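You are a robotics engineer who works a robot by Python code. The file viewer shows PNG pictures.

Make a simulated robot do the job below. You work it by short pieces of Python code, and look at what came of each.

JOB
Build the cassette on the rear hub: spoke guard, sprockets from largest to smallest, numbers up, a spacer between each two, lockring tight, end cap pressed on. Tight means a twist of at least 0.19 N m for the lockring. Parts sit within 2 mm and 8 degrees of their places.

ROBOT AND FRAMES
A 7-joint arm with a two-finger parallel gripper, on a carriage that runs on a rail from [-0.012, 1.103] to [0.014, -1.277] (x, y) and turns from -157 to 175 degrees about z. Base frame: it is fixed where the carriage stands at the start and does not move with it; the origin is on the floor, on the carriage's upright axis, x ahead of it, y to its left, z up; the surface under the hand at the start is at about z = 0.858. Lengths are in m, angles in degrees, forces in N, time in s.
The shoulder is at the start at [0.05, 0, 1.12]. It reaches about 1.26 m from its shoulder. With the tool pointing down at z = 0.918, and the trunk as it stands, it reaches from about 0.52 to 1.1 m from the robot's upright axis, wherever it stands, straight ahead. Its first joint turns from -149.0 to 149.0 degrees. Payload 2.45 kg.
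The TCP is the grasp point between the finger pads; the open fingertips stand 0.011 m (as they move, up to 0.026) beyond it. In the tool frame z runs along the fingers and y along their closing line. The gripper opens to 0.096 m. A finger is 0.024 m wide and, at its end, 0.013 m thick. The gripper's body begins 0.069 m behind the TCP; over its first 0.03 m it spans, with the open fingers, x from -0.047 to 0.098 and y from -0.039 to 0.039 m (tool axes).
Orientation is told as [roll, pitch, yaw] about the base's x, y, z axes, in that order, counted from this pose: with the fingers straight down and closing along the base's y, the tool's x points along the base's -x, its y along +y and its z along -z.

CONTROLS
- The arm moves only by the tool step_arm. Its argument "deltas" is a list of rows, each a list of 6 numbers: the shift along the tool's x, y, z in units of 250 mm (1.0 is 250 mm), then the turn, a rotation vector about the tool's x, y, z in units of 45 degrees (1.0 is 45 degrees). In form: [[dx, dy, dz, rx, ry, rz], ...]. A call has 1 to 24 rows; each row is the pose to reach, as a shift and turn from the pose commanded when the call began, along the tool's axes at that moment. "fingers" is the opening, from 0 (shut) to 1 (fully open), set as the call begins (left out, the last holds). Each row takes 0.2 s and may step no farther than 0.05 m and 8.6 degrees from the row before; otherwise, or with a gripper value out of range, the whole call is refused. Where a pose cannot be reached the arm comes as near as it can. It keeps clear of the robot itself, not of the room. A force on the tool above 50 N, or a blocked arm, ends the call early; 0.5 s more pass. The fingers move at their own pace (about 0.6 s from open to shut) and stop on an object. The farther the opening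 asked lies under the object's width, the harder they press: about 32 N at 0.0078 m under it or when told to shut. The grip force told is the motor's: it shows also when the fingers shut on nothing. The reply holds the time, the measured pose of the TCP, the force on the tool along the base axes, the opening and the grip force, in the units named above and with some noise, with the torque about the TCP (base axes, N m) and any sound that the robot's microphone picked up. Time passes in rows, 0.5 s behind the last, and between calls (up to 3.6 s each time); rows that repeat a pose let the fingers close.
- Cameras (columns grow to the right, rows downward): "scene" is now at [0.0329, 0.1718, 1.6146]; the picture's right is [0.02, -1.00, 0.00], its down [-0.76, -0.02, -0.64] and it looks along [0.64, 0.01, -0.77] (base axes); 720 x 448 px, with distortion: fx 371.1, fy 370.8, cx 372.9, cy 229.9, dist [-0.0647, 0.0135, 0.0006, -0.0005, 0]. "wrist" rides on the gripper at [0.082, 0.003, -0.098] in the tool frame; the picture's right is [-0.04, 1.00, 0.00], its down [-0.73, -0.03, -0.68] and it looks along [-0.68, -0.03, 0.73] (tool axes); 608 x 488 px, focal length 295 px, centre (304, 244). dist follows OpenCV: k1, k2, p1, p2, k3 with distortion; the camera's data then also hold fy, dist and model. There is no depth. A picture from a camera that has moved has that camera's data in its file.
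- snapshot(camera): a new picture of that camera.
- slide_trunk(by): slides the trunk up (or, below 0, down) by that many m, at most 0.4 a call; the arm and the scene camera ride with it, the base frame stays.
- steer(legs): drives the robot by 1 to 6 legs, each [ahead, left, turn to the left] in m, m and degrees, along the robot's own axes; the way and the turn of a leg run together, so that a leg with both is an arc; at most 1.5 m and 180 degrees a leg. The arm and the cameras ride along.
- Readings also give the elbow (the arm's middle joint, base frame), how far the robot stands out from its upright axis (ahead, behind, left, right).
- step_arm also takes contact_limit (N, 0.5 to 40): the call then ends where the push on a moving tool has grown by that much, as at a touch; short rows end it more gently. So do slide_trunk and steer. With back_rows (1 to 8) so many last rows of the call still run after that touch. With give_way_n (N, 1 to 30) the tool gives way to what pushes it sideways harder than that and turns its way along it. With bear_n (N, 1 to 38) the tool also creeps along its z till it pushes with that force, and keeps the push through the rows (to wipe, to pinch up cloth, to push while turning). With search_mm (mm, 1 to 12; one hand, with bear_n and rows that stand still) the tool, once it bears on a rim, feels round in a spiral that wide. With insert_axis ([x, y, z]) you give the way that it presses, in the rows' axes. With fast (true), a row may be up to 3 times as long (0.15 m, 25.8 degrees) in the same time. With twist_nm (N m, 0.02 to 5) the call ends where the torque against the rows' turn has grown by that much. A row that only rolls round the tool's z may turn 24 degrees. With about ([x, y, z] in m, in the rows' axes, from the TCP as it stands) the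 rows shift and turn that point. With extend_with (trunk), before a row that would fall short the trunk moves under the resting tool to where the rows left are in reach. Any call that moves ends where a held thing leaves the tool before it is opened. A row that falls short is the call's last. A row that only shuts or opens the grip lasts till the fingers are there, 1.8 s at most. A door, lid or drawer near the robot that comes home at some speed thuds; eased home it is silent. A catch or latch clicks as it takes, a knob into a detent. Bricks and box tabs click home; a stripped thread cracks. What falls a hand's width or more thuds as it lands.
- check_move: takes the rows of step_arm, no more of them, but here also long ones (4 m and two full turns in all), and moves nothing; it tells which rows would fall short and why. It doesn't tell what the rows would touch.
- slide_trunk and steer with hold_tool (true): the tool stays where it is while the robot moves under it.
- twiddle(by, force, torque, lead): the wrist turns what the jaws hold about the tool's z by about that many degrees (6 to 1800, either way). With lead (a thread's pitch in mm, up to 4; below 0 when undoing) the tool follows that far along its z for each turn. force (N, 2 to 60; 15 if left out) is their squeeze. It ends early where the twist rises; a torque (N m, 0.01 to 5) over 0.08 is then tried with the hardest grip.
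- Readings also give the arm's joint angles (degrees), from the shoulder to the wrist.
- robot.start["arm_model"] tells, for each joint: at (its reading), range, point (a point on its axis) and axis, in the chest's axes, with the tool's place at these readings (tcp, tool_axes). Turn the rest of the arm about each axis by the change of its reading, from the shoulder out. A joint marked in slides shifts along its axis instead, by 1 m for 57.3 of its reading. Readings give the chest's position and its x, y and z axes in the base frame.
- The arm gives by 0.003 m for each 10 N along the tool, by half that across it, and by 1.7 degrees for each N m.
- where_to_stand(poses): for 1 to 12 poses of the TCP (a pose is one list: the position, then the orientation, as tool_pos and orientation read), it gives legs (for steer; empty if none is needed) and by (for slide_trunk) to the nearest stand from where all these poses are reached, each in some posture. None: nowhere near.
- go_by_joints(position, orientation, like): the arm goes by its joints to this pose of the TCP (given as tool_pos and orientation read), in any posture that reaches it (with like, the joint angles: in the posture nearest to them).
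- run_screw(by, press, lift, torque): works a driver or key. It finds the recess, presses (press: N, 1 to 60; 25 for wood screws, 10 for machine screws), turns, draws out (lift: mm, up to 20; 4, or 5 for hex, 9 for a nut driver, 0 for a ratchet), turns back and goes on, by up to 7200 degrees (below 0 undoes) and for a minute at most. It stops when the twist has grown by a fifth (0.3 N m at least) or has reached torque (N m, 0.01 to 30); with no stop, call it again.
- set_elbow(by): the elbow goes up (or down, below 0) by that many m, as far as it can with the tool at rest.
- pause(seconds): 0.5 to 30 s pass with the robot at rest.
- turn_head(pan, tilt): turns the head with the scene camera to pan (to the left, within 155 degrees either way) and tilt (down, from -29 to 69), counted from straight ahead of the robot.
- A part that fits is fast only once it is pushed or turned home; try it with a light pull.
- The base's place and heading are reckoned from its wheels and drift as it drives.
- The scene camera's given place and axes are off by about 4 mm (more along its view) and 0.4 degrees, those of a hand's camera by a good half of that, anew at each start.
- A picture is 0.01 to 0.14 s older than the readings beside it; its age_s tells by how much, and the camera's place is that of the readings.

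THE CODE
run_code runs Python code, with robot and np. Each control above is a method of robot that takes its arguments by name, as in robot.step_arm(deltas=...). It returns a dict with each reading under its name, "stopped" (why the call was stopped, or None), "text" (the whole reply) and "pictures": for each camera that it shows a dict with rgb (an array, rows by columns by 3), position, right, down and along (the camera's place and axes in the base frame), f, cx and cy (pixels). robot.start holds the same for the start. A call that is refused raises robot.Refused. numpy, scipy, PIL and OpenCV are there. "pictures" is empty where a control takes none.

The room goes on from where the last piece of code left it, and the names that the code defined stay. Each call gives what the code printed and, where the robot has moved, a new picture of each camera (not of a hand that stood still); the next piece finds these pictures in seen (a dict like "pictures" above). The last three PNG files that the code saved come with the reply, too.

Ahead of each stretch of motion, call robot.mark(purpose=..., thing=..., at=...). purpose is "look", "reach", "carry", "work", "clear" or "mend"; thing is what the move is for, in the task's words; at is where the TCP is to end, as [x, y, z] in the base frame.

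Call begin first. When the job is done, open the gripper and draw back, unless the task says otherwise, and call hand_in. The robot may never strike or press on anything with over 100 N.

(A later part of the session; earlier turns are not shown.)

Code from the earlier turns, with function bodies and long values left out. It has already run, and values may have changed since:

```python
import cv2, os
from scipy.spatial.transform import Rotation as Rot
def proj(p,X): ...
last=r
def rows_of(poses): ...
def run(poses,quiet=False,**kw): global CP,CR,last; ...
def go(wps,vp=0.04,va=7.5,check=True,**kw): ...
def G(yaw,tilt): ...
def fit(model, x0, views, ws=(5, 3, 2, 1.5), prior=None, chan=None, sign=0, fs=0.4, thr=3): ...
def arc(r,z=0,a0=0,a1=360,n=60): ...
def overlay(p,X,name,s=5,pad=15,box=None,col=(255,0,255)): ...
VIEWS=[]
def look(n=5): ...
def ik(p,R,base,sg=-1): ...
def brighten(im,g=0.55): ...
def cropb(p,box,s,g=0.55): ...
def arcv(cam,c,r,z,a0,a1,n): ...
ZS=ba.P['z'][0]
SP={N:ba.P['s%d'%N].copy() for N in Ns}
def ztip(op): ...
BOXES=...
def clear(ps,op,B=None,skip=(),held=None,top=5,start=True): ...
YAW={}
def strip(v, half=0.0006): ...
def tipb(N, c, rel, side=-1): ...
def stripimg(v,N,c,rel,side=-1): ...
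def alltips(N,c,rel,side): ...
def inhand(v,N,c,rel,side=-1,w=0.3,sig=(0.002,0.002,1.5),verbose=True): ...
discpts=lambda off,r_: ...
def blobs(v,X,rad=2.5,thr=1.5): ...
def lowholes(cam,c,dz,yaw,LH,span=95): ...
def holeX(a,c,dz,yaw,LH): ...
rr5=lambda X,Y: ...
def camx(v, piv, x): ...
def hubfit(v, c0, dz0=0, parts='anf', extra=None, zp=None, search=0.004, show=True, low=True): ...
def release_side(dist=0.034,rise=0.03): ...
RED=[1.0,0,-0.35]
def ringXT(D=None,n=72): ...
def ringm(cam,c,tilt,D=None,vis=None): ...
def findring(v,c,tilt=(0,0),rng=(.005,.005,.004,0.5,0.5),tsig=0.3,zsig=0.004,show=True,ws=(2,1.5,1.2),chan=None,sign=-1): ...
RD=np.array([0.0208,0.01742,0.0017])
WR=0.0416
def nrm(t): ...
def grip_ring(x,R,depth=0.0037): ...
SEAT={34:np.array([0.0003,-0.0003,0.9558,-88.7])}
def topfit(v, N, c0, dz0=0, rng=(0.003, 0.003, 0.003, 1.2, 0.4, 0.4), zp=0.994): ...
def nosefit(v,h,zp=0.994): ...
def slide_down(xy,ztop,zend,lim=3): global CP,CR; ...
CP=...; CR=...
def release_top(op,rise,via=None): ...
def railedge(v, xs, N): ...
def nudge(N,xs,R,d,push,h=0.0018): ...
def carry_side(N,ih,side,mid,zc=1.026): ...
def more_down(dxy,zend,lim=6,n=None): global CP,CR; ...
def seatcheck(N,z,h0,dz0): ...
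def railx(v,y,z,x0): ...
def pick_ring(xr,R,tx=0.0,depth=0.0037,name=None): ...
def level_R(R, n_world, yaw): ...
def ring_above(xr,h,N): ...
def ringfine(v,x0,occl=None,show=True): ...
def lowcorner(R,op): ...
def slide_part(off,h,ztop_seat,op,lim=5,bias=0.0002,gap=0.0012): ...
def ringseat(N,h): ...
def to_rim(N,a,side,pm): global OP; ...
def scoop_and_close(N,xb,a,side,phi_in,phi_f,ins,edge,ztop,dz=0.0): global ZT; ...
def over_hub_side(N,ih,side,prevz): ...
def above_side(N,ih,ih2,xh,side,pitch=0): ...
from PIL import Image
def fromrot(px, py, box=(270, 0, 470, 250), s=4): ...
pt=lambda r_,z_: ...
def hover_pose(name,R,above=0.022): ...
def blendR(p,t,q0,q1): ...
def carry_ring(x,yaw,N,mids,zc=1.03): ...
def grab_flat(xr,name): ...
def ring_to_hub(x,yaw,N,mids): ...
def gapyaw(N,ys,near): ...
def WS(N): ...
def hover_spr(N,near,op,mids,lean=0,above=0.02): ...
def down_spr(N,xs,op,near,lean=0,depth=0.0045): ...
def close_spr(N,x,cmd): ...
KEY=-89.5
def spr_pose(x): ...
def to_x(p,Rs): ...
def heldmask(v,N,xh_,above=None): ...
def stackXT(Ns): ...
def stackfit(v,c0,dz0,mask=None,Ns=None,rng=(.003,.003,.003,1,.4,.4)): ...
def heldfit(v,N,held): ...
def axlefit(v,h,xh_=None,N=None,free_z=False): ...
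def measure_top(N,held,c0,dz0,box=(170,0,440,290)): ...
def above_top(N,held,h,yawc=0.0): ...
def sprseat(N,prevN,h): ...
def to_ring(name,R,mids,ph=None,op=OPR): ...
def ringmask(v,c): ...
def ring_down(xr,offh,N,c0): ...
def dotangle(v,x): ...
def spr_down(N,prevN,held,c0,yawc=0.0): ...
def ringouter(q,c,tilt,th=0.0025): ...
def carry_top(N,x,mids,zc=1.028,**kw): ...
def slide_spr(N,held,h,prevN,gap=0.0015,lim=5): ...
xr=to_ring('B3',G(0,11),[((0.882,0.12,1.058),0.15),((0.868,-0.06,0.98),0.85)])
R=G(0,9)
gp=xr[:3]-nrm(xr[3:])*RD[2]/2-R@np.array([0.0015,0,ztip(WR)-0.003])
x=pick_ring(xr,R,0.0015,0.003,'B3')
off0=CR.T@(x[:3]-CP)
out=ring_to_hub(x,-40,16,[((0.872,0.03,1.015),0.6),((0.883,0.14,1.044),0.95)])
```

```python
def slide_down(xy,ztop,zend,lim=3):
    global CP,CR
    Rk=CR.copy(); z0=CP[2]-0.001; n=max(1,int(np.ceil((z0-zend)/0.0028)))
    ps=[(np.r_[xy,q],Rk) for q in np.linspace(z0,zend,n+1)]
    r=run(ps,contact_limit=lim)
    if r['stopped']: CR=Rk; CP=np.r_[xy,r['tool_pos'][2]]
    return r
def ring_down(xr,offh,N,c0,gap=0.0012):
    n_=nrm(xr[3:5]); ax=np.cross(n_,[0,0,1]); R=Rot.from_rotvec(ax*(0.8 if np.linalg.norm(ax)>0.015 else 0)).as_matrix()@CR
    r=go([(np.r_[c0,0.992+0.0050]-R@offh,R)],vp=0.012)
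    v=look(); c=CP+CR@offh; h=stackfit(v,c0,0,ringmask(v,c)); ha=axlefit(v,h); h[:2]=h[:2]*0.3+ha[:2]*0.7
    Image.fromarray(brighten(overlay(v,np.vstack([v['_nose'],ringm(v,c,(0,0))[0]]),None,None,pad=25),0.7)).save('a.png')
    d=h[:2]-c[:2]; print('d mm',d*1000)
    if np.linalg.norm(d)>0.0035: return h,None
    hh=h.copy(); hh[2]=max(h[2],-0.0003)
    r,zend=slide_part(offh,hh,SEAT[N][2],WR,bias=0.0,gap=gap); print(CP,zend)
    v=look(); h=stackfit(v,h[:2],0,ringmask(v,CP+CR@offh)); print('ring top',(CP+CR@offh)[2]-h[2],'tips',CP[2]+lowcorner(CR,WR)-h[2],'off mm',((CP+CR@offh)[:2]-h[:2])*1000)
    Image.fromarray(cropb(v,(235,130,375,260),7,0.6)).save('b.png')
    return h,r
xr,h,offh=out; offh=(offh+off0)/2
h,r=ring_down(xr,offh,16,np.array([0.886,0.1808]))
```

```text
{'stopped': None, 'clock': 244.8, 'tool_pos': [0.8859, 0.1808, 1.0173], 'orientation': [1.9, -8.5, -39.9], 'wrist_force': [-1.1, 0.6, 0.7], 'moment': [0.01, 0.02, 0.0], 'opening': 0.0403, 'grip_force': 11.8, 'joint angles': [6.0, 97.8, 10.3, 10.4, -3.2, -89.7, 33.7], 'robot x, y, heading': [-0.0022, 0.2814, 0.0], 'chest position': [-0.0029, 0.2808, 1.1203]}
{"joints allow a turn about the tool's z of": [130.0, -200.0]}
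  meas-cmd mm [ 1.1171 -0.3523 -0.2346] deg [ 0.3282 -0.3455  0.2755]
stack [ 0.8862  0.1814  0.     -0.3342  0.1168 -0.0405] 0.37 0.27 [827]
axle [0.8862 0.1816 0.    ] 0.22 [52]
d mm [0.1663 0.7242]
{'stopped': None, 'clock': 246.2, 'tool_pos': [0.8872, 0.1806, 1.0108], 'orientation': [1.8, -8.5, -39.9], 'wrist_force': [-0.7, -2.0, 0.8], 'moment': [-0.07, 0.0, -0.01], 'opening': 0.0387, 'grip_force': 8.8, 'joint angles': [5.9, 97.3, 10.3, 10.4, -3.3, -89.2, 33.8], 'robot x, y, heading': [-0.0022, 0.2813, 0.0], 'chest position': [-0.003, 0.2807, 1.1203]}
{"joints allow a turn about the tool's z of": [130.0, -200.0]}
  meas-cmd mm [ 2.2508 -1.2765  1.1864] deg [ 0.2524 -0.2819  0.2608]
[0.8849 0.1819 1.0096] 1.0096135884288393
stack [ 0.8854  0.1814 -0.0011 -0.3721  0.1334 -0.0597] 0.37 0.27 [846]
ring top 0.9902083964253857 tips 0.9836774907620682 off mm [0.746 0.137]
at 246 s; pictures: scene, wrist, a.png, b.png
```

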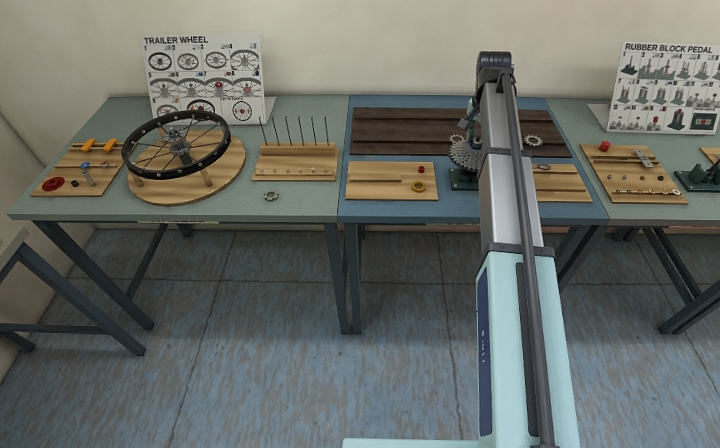

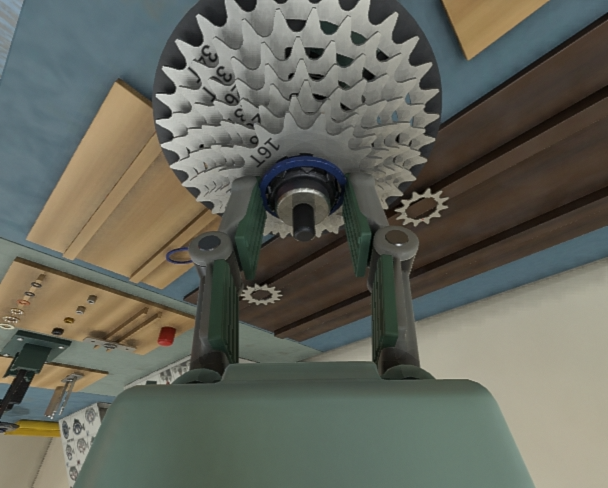

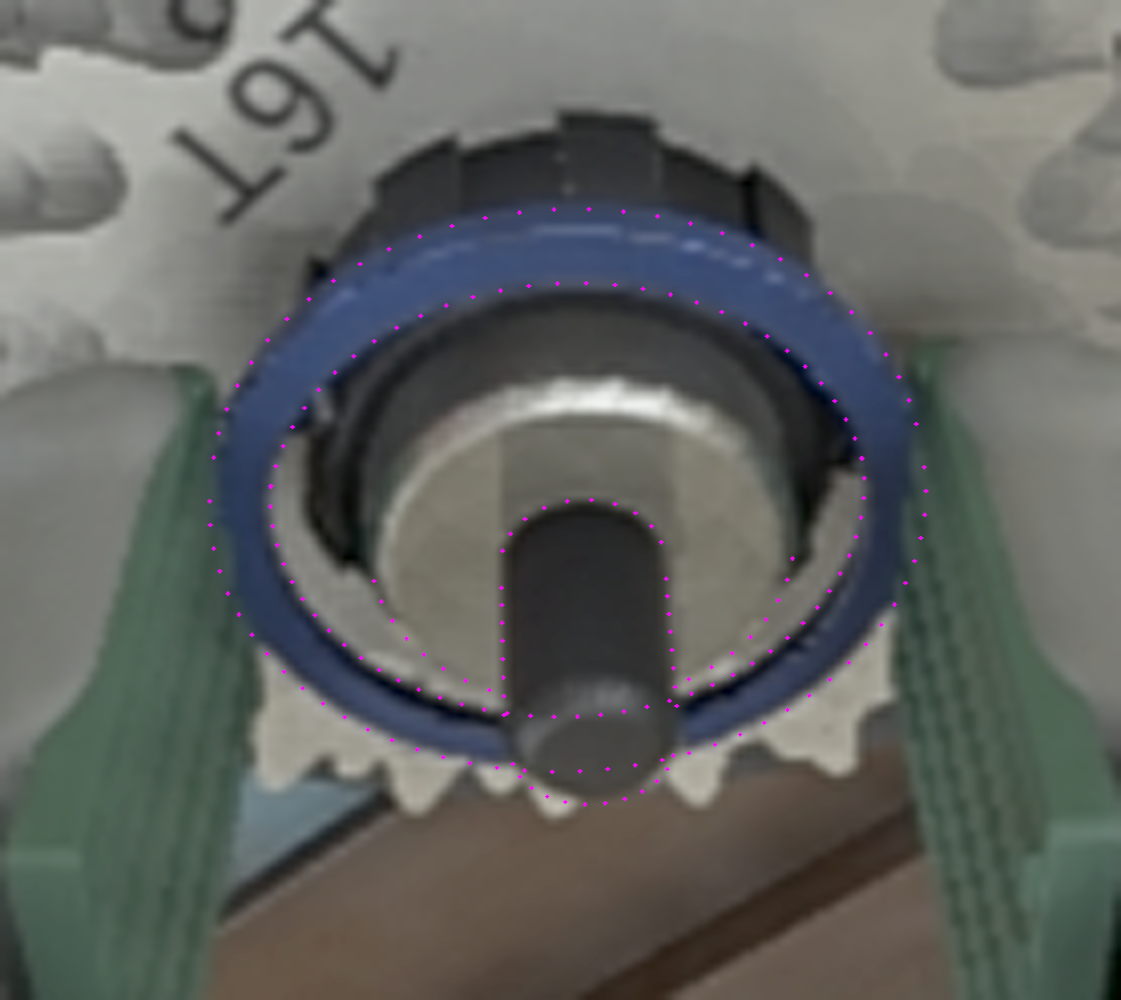

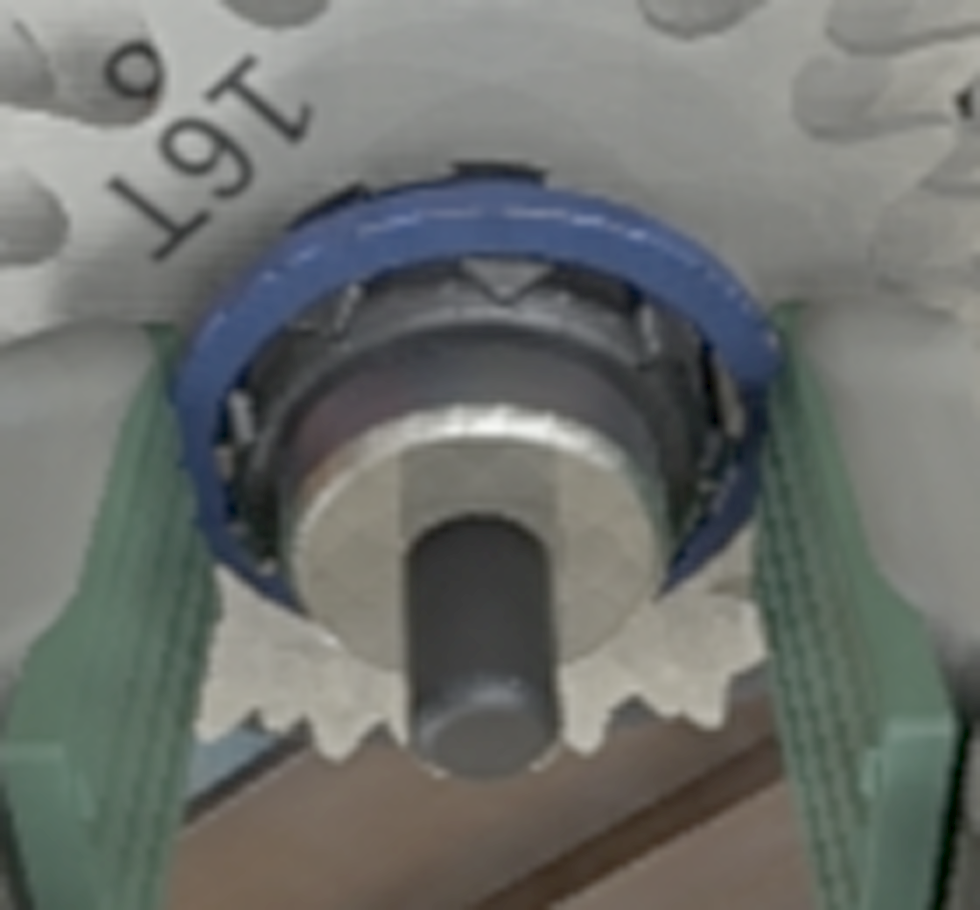

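```python
def ringstate(N,h):
    v=look(); hs=stackfit(v,h[:2],0,ringmask(v,np.r_[h[:2],SEAT[N][2]+0.003])); ha=axlefit(v,hs)
    m=np.zeros(v['mask'].shape,np.uint8)
    X=np.vstack([arc(0.0128,1.0+hs[2])[0],arc(0.0128,0.993+hs[2])[0],arc(0.005,1.0155+hs[2])[0],arc(0.0173,0.989+hs[2])[0]])+np.r_[ha[:2],0]; cv2.fillConvexPoly(m,cv2.convexHull(proj(v,X).round().astype(np.int32)),1)
    q=dict(v); q['mask']=v['mask']|(m>0); best=[]
    for z_ in (0.0025,0.005,0.008):
        q.pop('_lin',None)
        xx,e,n=fit(lambda x,_:(q,)+ringouter(q,x[:3],x[3:]),np.r_[ha[:2],SEAT[N][2]+z_+hs[2],0,0],[q],ws=(4,3,2,1.5,1.2),prior=lambda x:np.r_[(x[:2]-ha[:2])/0.0003,x[3:]/10],thr=10,chan=RED,sign=-1)
        best.append((e,n,xx))
    e,n,xx=min(best,key=lambda b:b[0]/b[1][0]); n_=nrm(xx[3:])
    print('ring top above sprocket mm',(xx[2]-hs[2]-SEAT[N][2])*1000,'tilt',xx[3:],'high side',np.degrees(np.arctan2(-n_[1],-n_[0])),e,n)
    X=np.vstack([arcv(v,ha[:2],0.0208,SEAT[N][2]+hs[2]+0.0002,-80,80,24)[0],arcv(v,ha[:2],0.0208,SEAT[N][2]+hs[2]+0.0025,80,125,8)[0],arcv(v,ha[:2],0.0208,SEAT[N][2]+hs[2]+0.0025,-125,-80,8)[0]])
    Image.fromarray(brighten(overlay(v,X,None,10,pad=25),0.7)).save('a.png'); return hs,xx
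r=release_top(0.052,0.046); h,xx=ringstate(16,h)
```

```text
{'stopped': None, 'clock': 247.9, 'tool_pos': [0.886, 0.1834, 1.0552], 'orientation': [1.8, -8.6, -39.9], 'wrist_force': [-0.1, 0.1, -0.9], 'moment': [0.0, 0.01, -0.02], 'opening': 0.0522, 'grip_force': 0.0, 'joint angles': [5.8, 100.4, 10.5, 10.6, -3.3, -92.3, 33.7], 'robot x, y, heading': [-0.0022, 0.2814, 0.0], 'chest position': [-0.0028, 0.2808, 1.1203]}
{"joints allow a turn about the tool's z of": [130.0, -200.0]}
  meas-cmd mm [ 1.0508  1.5235 -0.4136] deg [ 0.1881 -0.3584  0.2611]
stack [ 0.8857  0.1798  0.0003 -0.2039  0.1854 -0.0252] 0.44 0.24 [1154]
axle [0.8857 0.18   0.0003] 0.16 [54]
ring top above sprocket mm 2.3585447940935866 tilt [-0.1167  0.4984] high side -166.8237790849689 0.060299071029148596 [66]
at 248 s; pictures: scene, wrist, a.png
```

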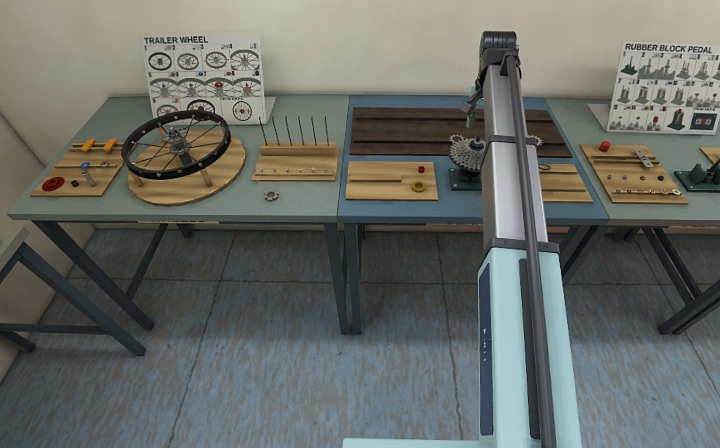

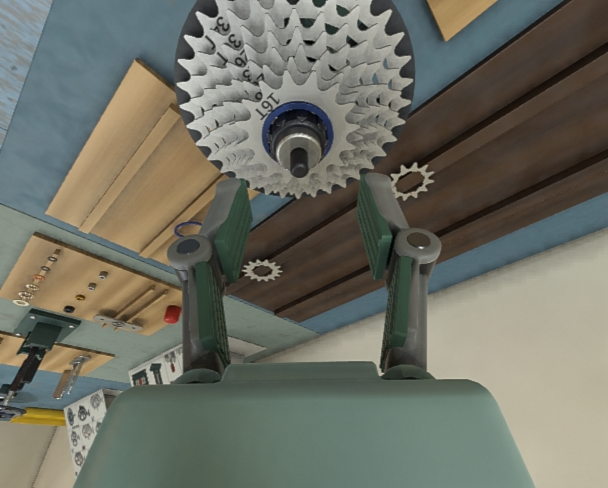

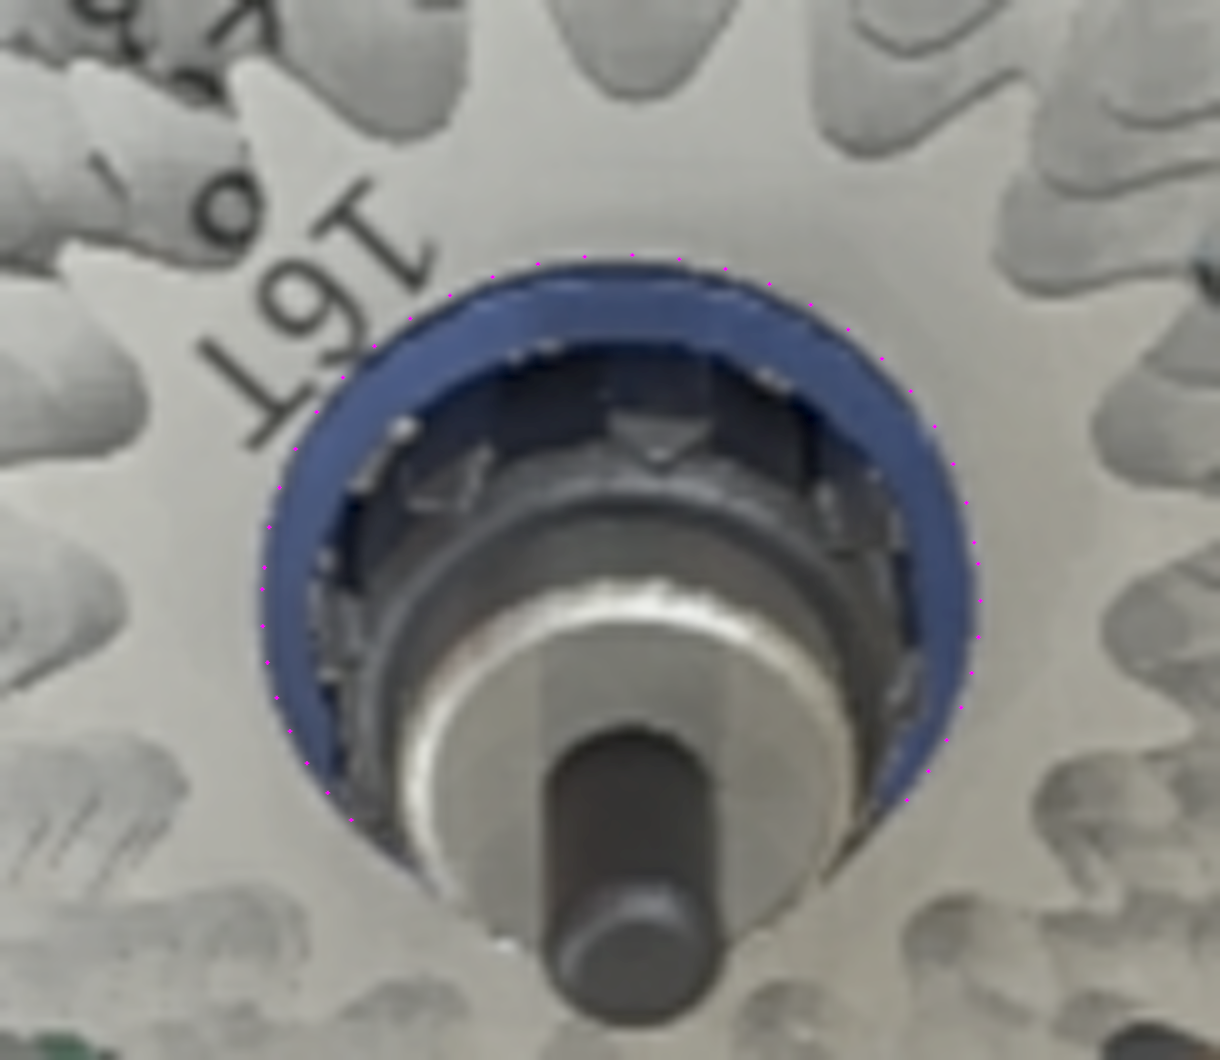

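```python
yaw=gapyaw(14,YAW[14],-60); print(yaw,WS(14))
for lean in (-8,-9,-10,-11,-12,-13):
    R=G(yaw,lean); gp=np.r_[SP[14][:2],ZS-0.0009]-R@np.array([0,0,ztip(WS(14)-0.004)-0.004])
    print(lean,ik(gp,R,last['chest position']).round(4),robot.check_move(deltas=rows_of([(gp+[0,0,0.024],R),(gp,R)]))['text'][:120])
```

```text
-60.06668325317102 0.06296695308707545
-8 [ 17.4203  89.0635   1.0593  -5.4488 -83.1922  43.0228] would fall short: row 1, 2 (row 1: joint 3, 4 at its end (1 is at the shoulder); short by 0.01 m and 1.0 degrees; no cle
-9 [ 17.2712  89.028    1.0563  -6.1545 -82.4421  43.2621] would fall short: row 1, 2 (row 1: joint 3, 4 at its end (1 is at the shoulder); short by 0.006 m and 0.0 degrees; no cl
-10 [ 17.1216  88.9884   1.0533  -6.8667 -81.693   43.5124] every row is in reach
-11 [ 16.9717  88.9448   1.0504  -7.5856 -80.9448  43.7737] every row is in reach
-12 [ 16.8215  88.8972   1.0475  -8.3115 -80.1978  44.0464] every row is in reach
-13 [ 16.671   88.8454   1.0446  -9.0447 -79.4522  44.3306] every row is in reach
at 248 s; pictures: scene, wrist
```

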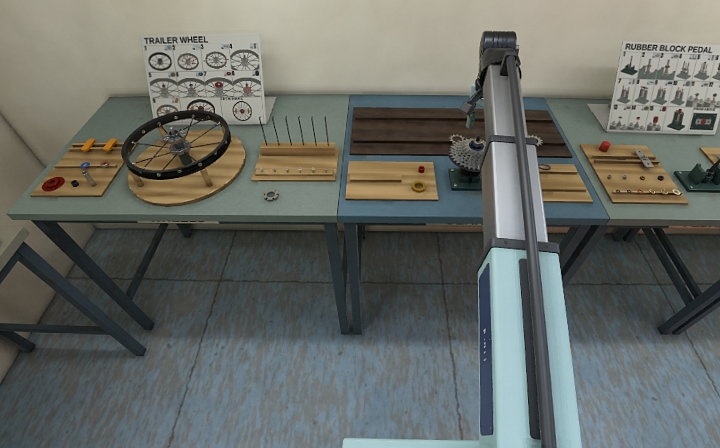

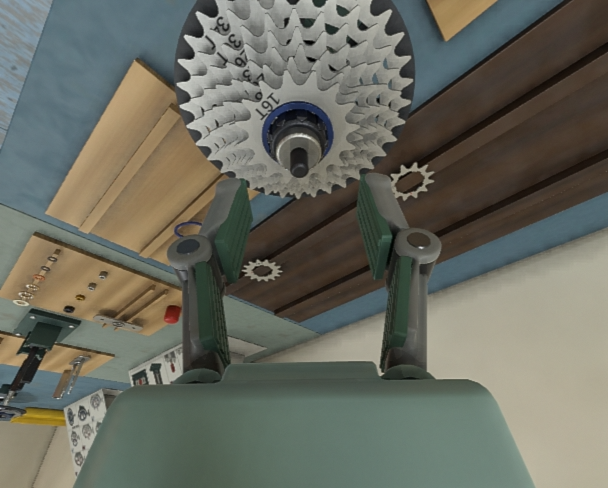

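```python
xs=hover_spr(14,-60,0.074,[((0.94,0.115,1.06),0.3),((1.05,-0.04,0.97),0.85)],lean=-11.5)
if xs is not None: print(dotangle(VIEWS[-1],xs))
```

```text
-60.06668325317102 11 [(('finger', 14), np.float64(18.8), 11), (('finger', 'nearrail'), np.float64(26.5), 11), (('finger', 'boards'), np.float64(31.3), 11), (('finger', 'axle'), np.float64(36.2), 0.7)]
{'stopped': None, 'clock': 250.7, 'tool_pos': [1.0729, -0.0585, 0.9101], 'orientation': [0.4, -11.7, -60.0], 'wrist_force': [0.7, 0.2, -0.2], 'moment': [0.0, 0.01, -0.01], 'opening': 0.0734, 'grip_force': 0.1, 'joint angles': [16.8, 90.1, 16.8, 16.9, -7.8, -81.4, 43.7], 'robot x, y, heading': [-0.0022, 0.2814, 0.0], 'chest position': [-0.0029, 0.2809, 1.1203]}
{"joints allow a turn about the tool's z of": [120.0, -210.0]}
  meas-cmd mm [0.703  2.8648 0.4498] deg [ 0.0225 -0.4393  0.1471]
14 [   1.0741   -0.0685    0.8703 -124.4319   -0.0268    0.3252] score 0.95 res 0.19 [180]
(np.float64(55.0), np.float64(4.0), np.float64(0.018))
at 251 s; pictures: scene, wrist, a.png
```

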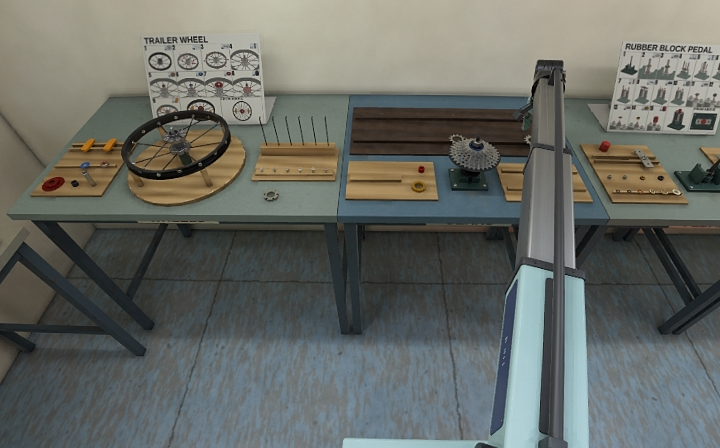

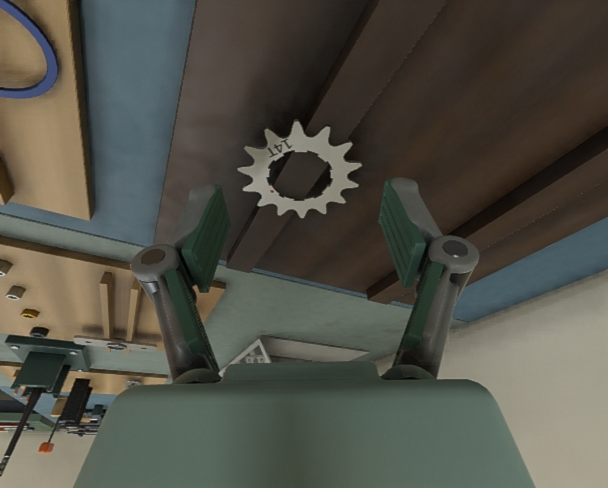

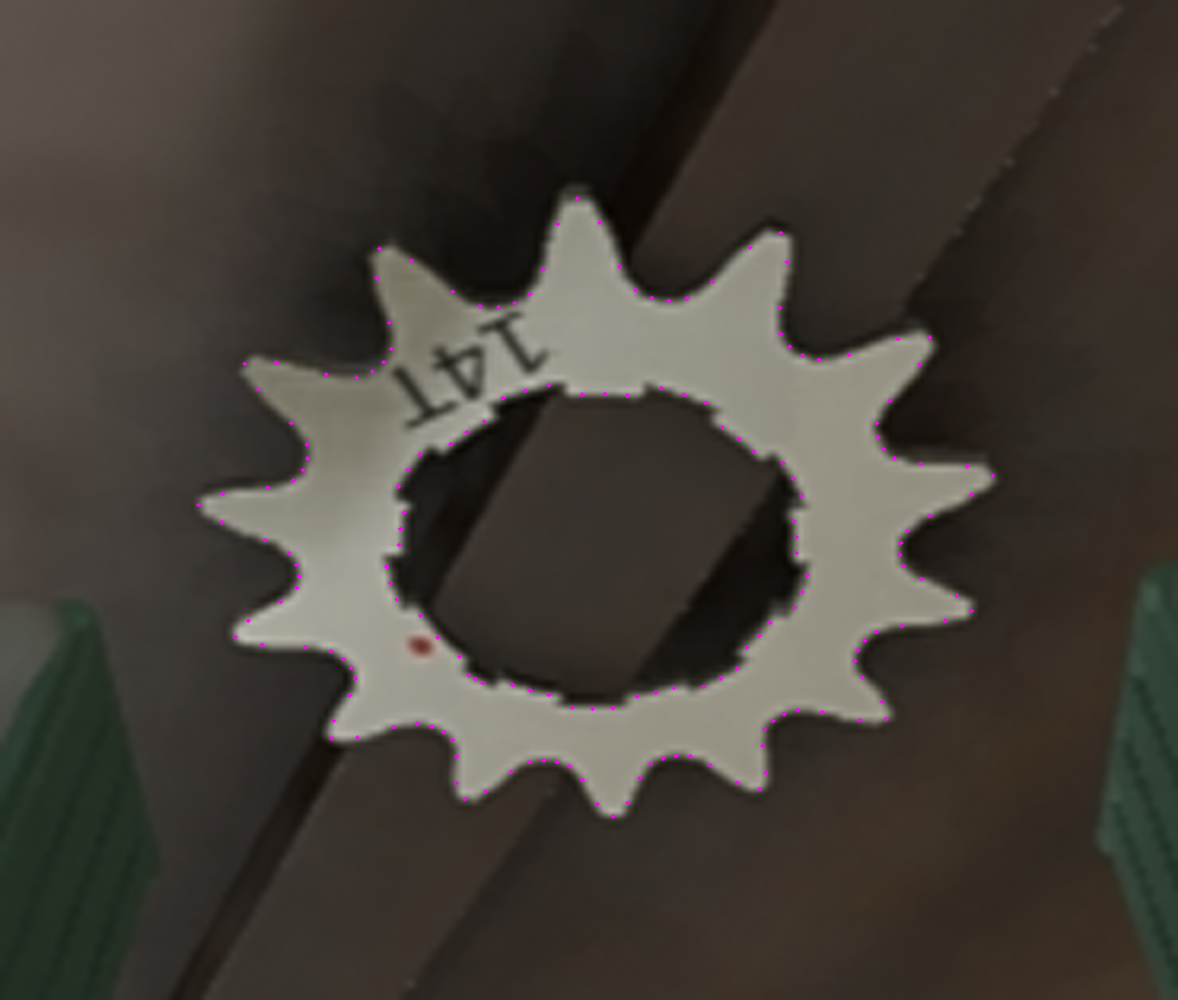

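```python
R=G(gapyaw(14,xs[3],-60),-11.8); gp=xs[:3]-R@np.array([0,0,0.018]); print(ik(gp,R,last['chest position']))
x,t=down_spr(14,xs+[0,0.001,0,0,0,0],0.074,-60,lean=-11.8,depth=0.0035)
if abs(t[0])<0.0025 and abs(t[1])<0.002 and 0.0027<ztip(WS(14))-t[2]<0.0055: x=close_spr(14,x,WS(14)-0.009)
```

```text
[ 17.0581  88.8912   1.0495  -8.1472 -80.3134  43.8656]
[(('finger', 'boards'), np.float64(8.8), 5), (('finger', 'nearrail'), np.float64(10.2), 5), (('finger', 'table'), np.float64(14.3), 5)]
{'stopped': None, 'clock': 252.2, 'tool_pos': [1.0744, -0.0627, 0.8889], 'orientation': [0.4, -11.7, -60.0], 'wrist_force': [-0.4, 0.3, 0.5], 'moment': [0.0, 0.0, -0.01], 'opening': 0.0734, 'grip_force': 0.1, 'joint angles': [16.9, 88.9, 16.9, 17.0, -7.9, -80.2, 43.8], 'robot x, y, heading': [-0.0022, 0.2814, 0.0], 'chest position': [-0.0028, 0.2808, 1.1203]}
{"joints allow a turn about the tool's z of": [120.0, -210.0]}
  meas-cmd mm [2.0953 1.607  1.7128] deg [ 0.282  -0.2895  0.2276]
14 [   1.0724   -0.0679    0.8699 -124.4689   -0.1967    0.1971] score 0.93 res 0.19 [180]
mid in tool [ 0.0006 -0.0017  0.0185] depth mm 3.146324510242798
{'stopped': None, 'clock': 252.8, 'tool_pos': [1.0744, -0.0626, 0.8889], 'orientation': [0.4, -11.7, -60.0], 'wrist_force': [0.2, 1.2, 0.3], 'moment': [-0.04, 0.01, 0.02], 'opening': 0.0596, 'grip_force': 16.4, 'joint angles': [16.9, 88.9, 16.9, 17.0, -7.9, -80.2, 43.8], 'robot x, y, heading': [-0.0022, 0.2814, 0.0], 'chest position': [-0.0029, 0.2809, 1.1203]}
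{'mean force': [0.08, -0.01, 0.29], "joints allow a turn about the tool's z of": [120.0, -210.0]}
  meas-cmd mm [2.0953 1.707  1.7128] deg [ 0.282  -0.2895  0.2276]
14 [   1.0742   -0.0677    0.871  -126.9939   -0.0423   -2.0078] score 0.86 res 0.16 [167]
top in tool [-0.0005 -0.0001  0.0166] depth mm 4.779817042467398
at 253 s; pictures: scene, wrist, a.png
```

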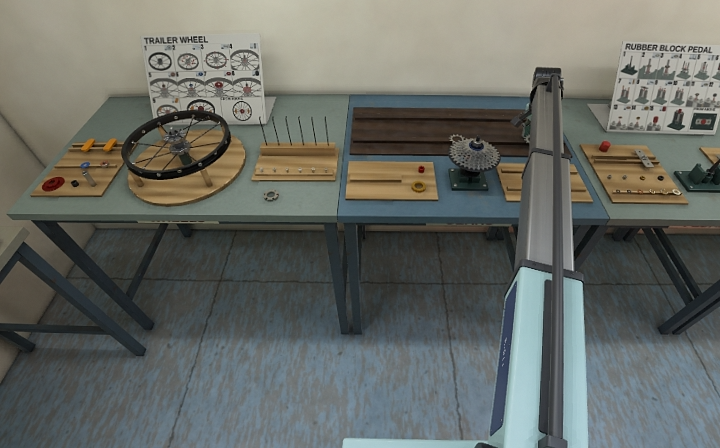

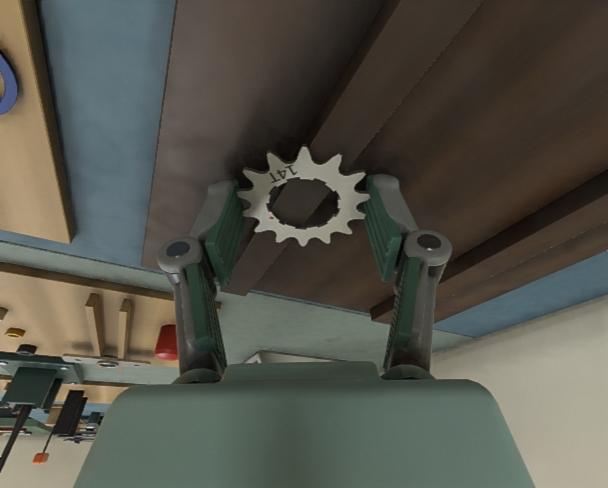

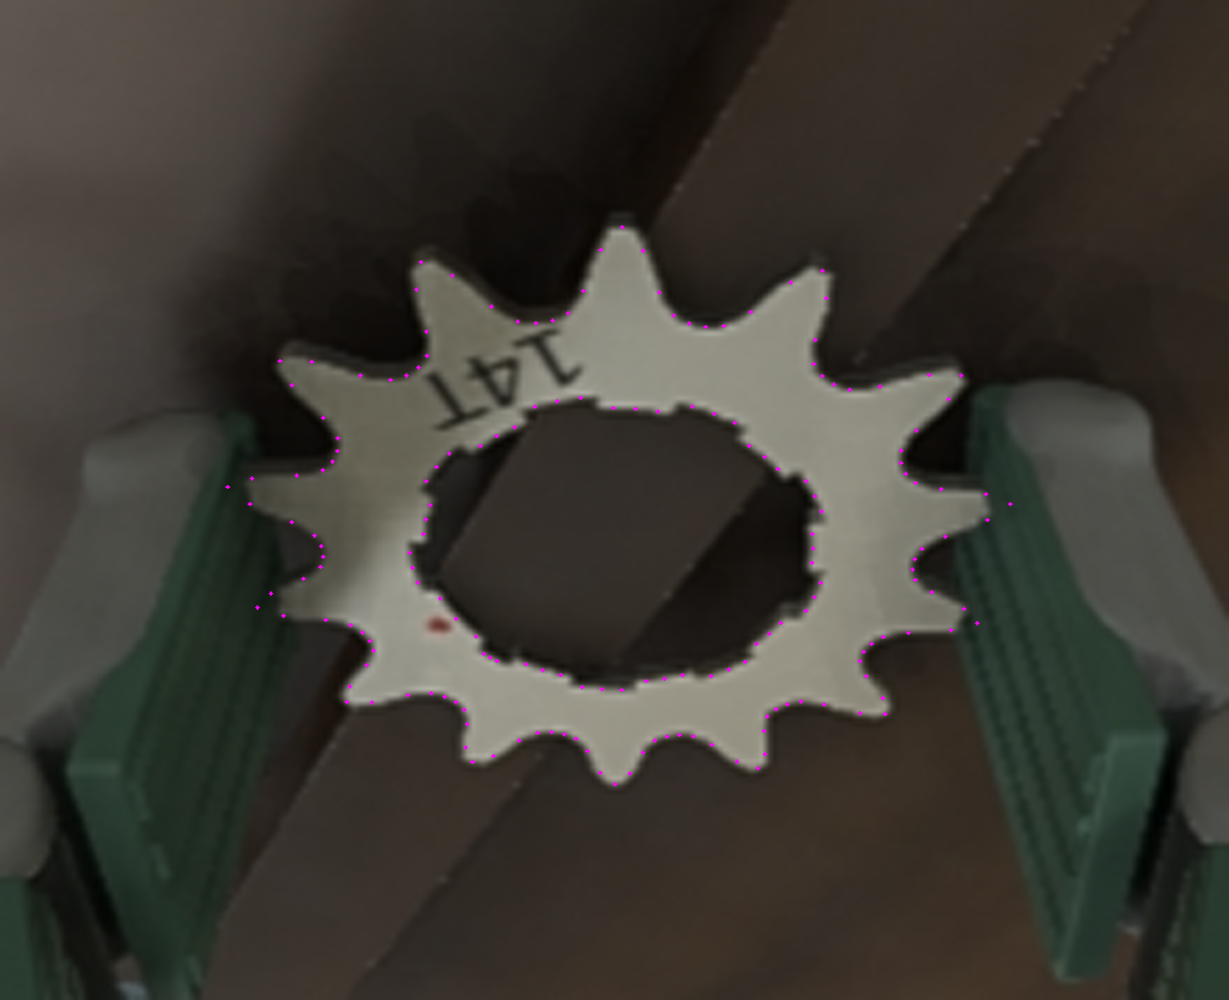

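```python
held=carry_top(14,x,[((0.99,0.04,1.01),0.5),((0.915,0.145,1.042),0.92)])
if held: h,xk,x0=measure_top(14,held,[0.8858,0.181],0)
```

```text
13 [(('finger', 'axle'), np.float64(18.3), 10), (('held', 'axle'), np.float64(19.7), 9.7), (('finger', 'hub'), np.float64(22.8), 10.7), (('held', 'hub'), np.float64(31.1), 10.7)] [ -1.7509 -10.7586 -22.3098]
{'stopped': None, 'clock': 256.0, 'tool_pos': [0.8827, 0.183, 1.0441], 'orientation': [-1.6, -10.9, -22.3], 'wrist_force': [-0.4, 0.3, -0.3], 'moment': [0.02, 0.01, -0.02], 'opening': 0.0596, 'grip_force': 18.6, 'joint angles': [5.4, 99.7, 10.1, 10.2, -4.7, -89.6, 16.6], 'robot x, y, heading': [-0.0022, 0.2813, 0.0], 'chest position': [-0.0029, 0.2809, 1.1203]}
{"joints allow a turn about the tool's z of": [150.0, -180.0]}
  meas-cmd mm [ 0.1186  0.0962 -0.1262] deg [ 0.0835 -0.1871  0.0381]
held [  0.8861   0.1807   1.0275 -89.5143  -0.1548  -0.2307] 0.14 [166] shift in tool mm [-0.4037 -0.0487  0.6102] deg [-0.0143 -0.1548 -0.2307]
stack [ 0.8865  0.1818 -0.0006 -0.012   0.1202  0.0848] 0.36 0.27 [865]
axle [ 0.8862  0.1822 -0.0006] 0.07 [13]
d mm [0.3724 1.1893] yaw err 0.09909758469142105
at 256 s; pictures: scene, wrist, a.png
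```

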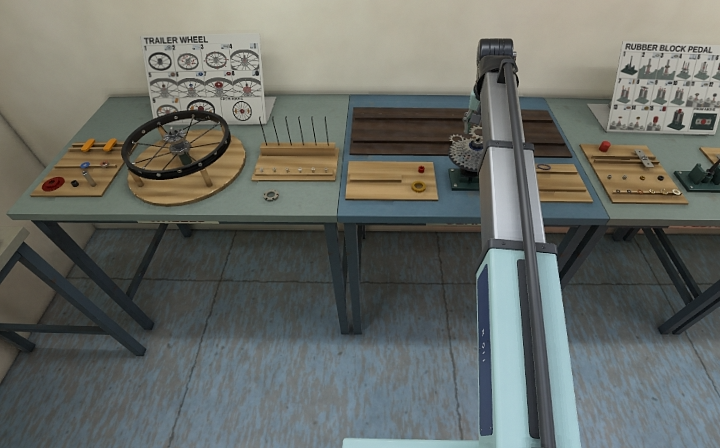

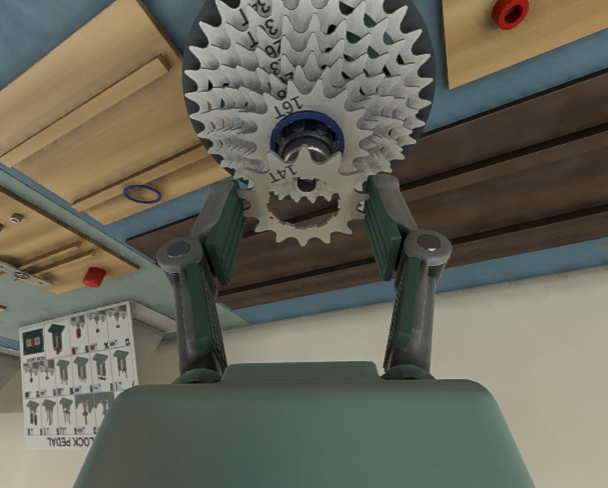

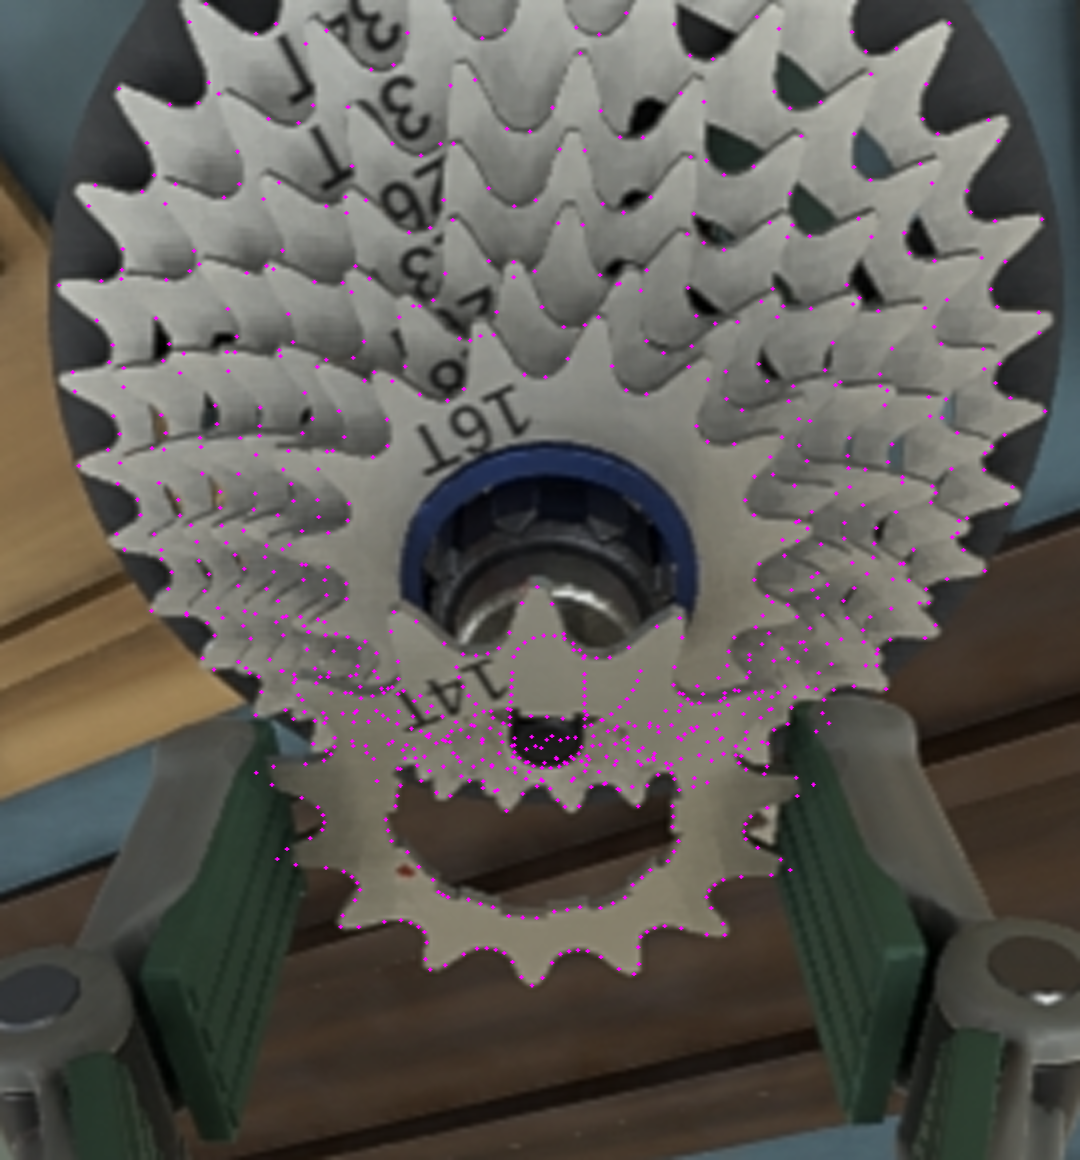

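```python
def spr_down(N,prevN,held,c0,yawc=0.0,gap=0.0008):
    h,xk,x0=above_top(N,held,np.r_[c0,0.0],yawc)
    off=CR.T@((xk[:3]+x0[:3])/2-CP); d=h[:2]-(CP+CR@off)[:2]
    if np.linalg.norm(d)>0.0035 or abs(KEY+h[5]-xk[3])>1.0: return h,None
    r,zend=slide_spr(N,(off,held[1]),h,prevN,gap=gap); print(CP,zend)
    h,xk,x0=measure_top(N,(off,held[1]),h[:2],0,box=(215,100,395,280)); print('top',xk[2]-h[2],'tips',CP[2]+lowcorner(CR,last['opening'])-h[2])
    return h,r
h,r=spr_down(14,16,held,np.array([0.8862,0.1812]),0.0)
```

```text
{'stopped': None, 'clock': 257.2, 'tool_pos': [0.8823, 0.1831, 1.013], 'orientation': [-1.6, -10.9, -22.3], 'wrist_force': [-0.1, 0.8, 0.3], 'moment': [0.02, -0.03, -0.01], 'opening': 0.0596, 'grip_force': 18.5, 'joint angles': [5.4, 97.6, 10.0, 10.1, -4.7, -87.5, 16.8], 'robot x, y, heading': [-0.0022, 0.2814, 0.0], 'chest position': [-0.0028, 0.2808, 1.1203]}
{"joints allow a turn about the tool's z of": [150.0, -190.0]}
  meas-cmd mm [-0.7814 -0.0038 -1.0262] deg [ 0.0835 -0.1871  0.0381]
held [  0.8864   0.1811   0.9976 -89.5995  -0.1645  -0.014 ] 0.16 [165] shift in tool mm [-0.2081 -0.0384  0.2806] deg [-0.0995 -0.1645 -0.014 ]
stack [ 0.8874  0.1814 -0.0006 -0.0397  0.0627  0.0674] 0.32 0.29 [734]
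axle [ 0.8876  0.1815 -0.0006] 0.14 [54]
d mm [1.2277 0.3058] yaw err 0.16698510954640255
{'stopped': None, 'clock': 258.3, 'tool_pos': [0.8848, 0.184, 1.0102], 'orientation': [-1.6, -10.8, -22.3], 'wrist_force': [-0.6, 0.6, 4.6], 'moment': [0.04, 0.08, 0.01], 'opening': 0.0596, 'grip_force': 19.2, 'joint angles': [5.4, 97.2, 10.1, 10.1, -4.7, -87.3, 16.9], 'robot x, y, heading': [-0.0022, 0.2814, 0.0], 'chest position': [-0.0033, 0.2809, 1.1204]}
{"joints allow a turn about the tool's z of": [150.0, -190.0]}
  meas-cmd mm [0.4909 0.5903 3.1233] deg [ 0.1215 -0.0946  0.038 ]
[0.8843 0.1834 1.0071] 1.0070766529764823
held [  0.8875   0.1814   0.9908 -89.5814  -0.2387  -0.0016] 0.21 [160] shift in tool mm [-0.0194 -0.0351 -0.0144] deg [-0.0814 -0.2387 -0.0016]
stack [ 0.8866  0.1809 -0.0036 -0.1097 -0.0035  0.0386] 0.31 0.29 [709]
axle [ 0.8867  0.1809 -0.0036] 0.2 [54]
d mm [-0.8352 -0.5287] yaw err 0.12004993320900326
top 0.9943788110910209 tips 0.9854273436201185
at 258 s; pictures: scene, wrist, a.png
```

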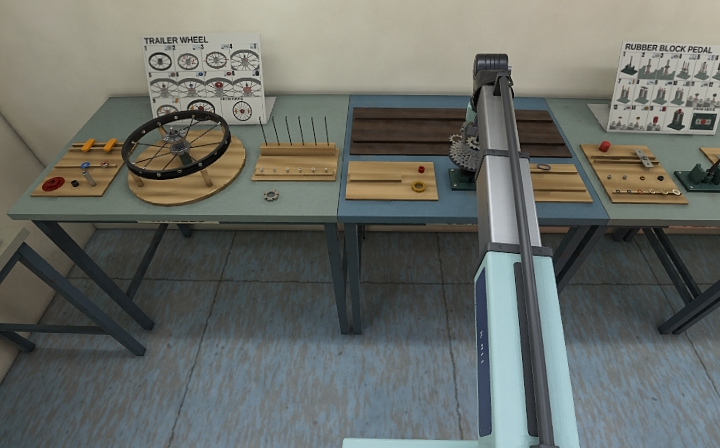

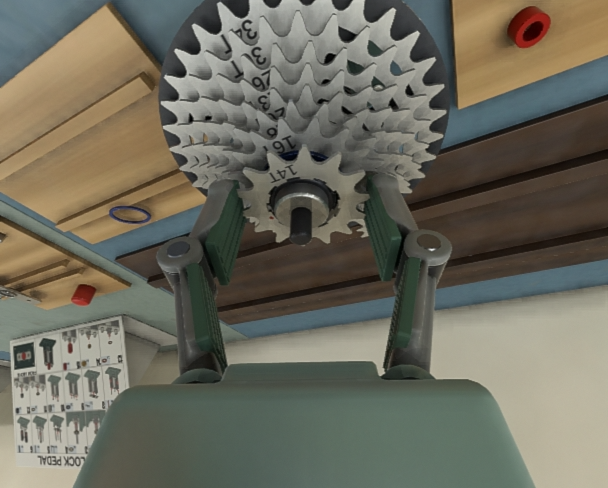

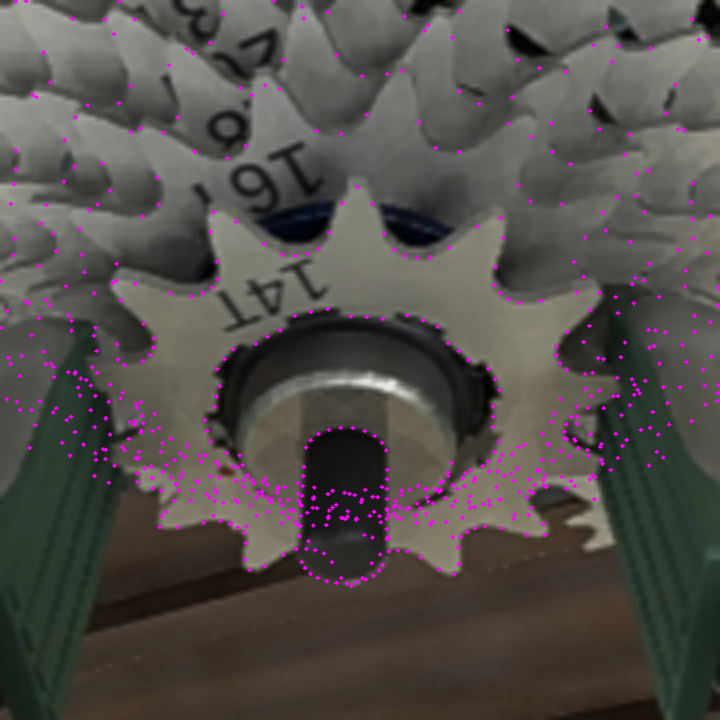

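```python
Rk=CR.copy(); xy=CP[:2]+np.array([-0.0008,-0.0005]); z0=CP[2]
r=run([(np.r_[xy,z0+0.0006],Rk),(np.r_[xy,z0+0.0003],Rk),(np.r_[xy,z0-0.001],Rk)],contact_limit=8)
if r['stopped']: CR=Rk; CP=np.r_[xy,r['tool_pos'][2]]
h,xk,x0=measure_top(14,held,h[:2],-0.002,box=(215,100,395,280)); print('top',xk[2]-h[2],'tips',CP[2]+lowcorner(CR,last['opening'])-h[2])
```

```text
{'stopped': None, 'clock': 259.2, 'tool_pos': [0.8841, 0.1842, 1.0076], 'orientation': [-1.6, -10.8, -22.3], 'wrist_force': [-0.6, 1.0, 0.4], 'moment': [0.03, 0.0, 0.04], 'opening': 0.0596, 'grip_force': 19.1, 'joint angles': [5.4, 97.1, 10.0, 10.1, -4.7, -87.1, 16.8], 'robot x, y, heading': [-0.0022, 0.2814, 0.0], 'chest position': [-0.0029, 0.281, 1.1202]}
{"joints allow a turn about the tool's z of": [150.0, -190.0]}
  meas-cmd mm [0.5909 1.2903 1.5233] deg [ 0.1215 -0.0946  0.038 ]
held [  0.8868   0.1809   0.9897 -89.3957   0.0058  -0.1872] 0.21 [152] shift in tool mm [-0.1472 -0.0032  0.1765] deg [ 0.1043  0.0058 -0.1872]
stack [ 0.8867  0.1807 -0.0021 -0.1503 -0.0087  0.0615] 0.31 0.27 [686]
axle [ 0.8865  0.1809 -0.0021] 0.36 [54]
d mm [-0.1394 -0.1095] yaw err -0.04272429581379811
top 0.9918045877125975 tips 0.9828999190397145
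at 259 s; pictures: scene, wrist, a.png
```

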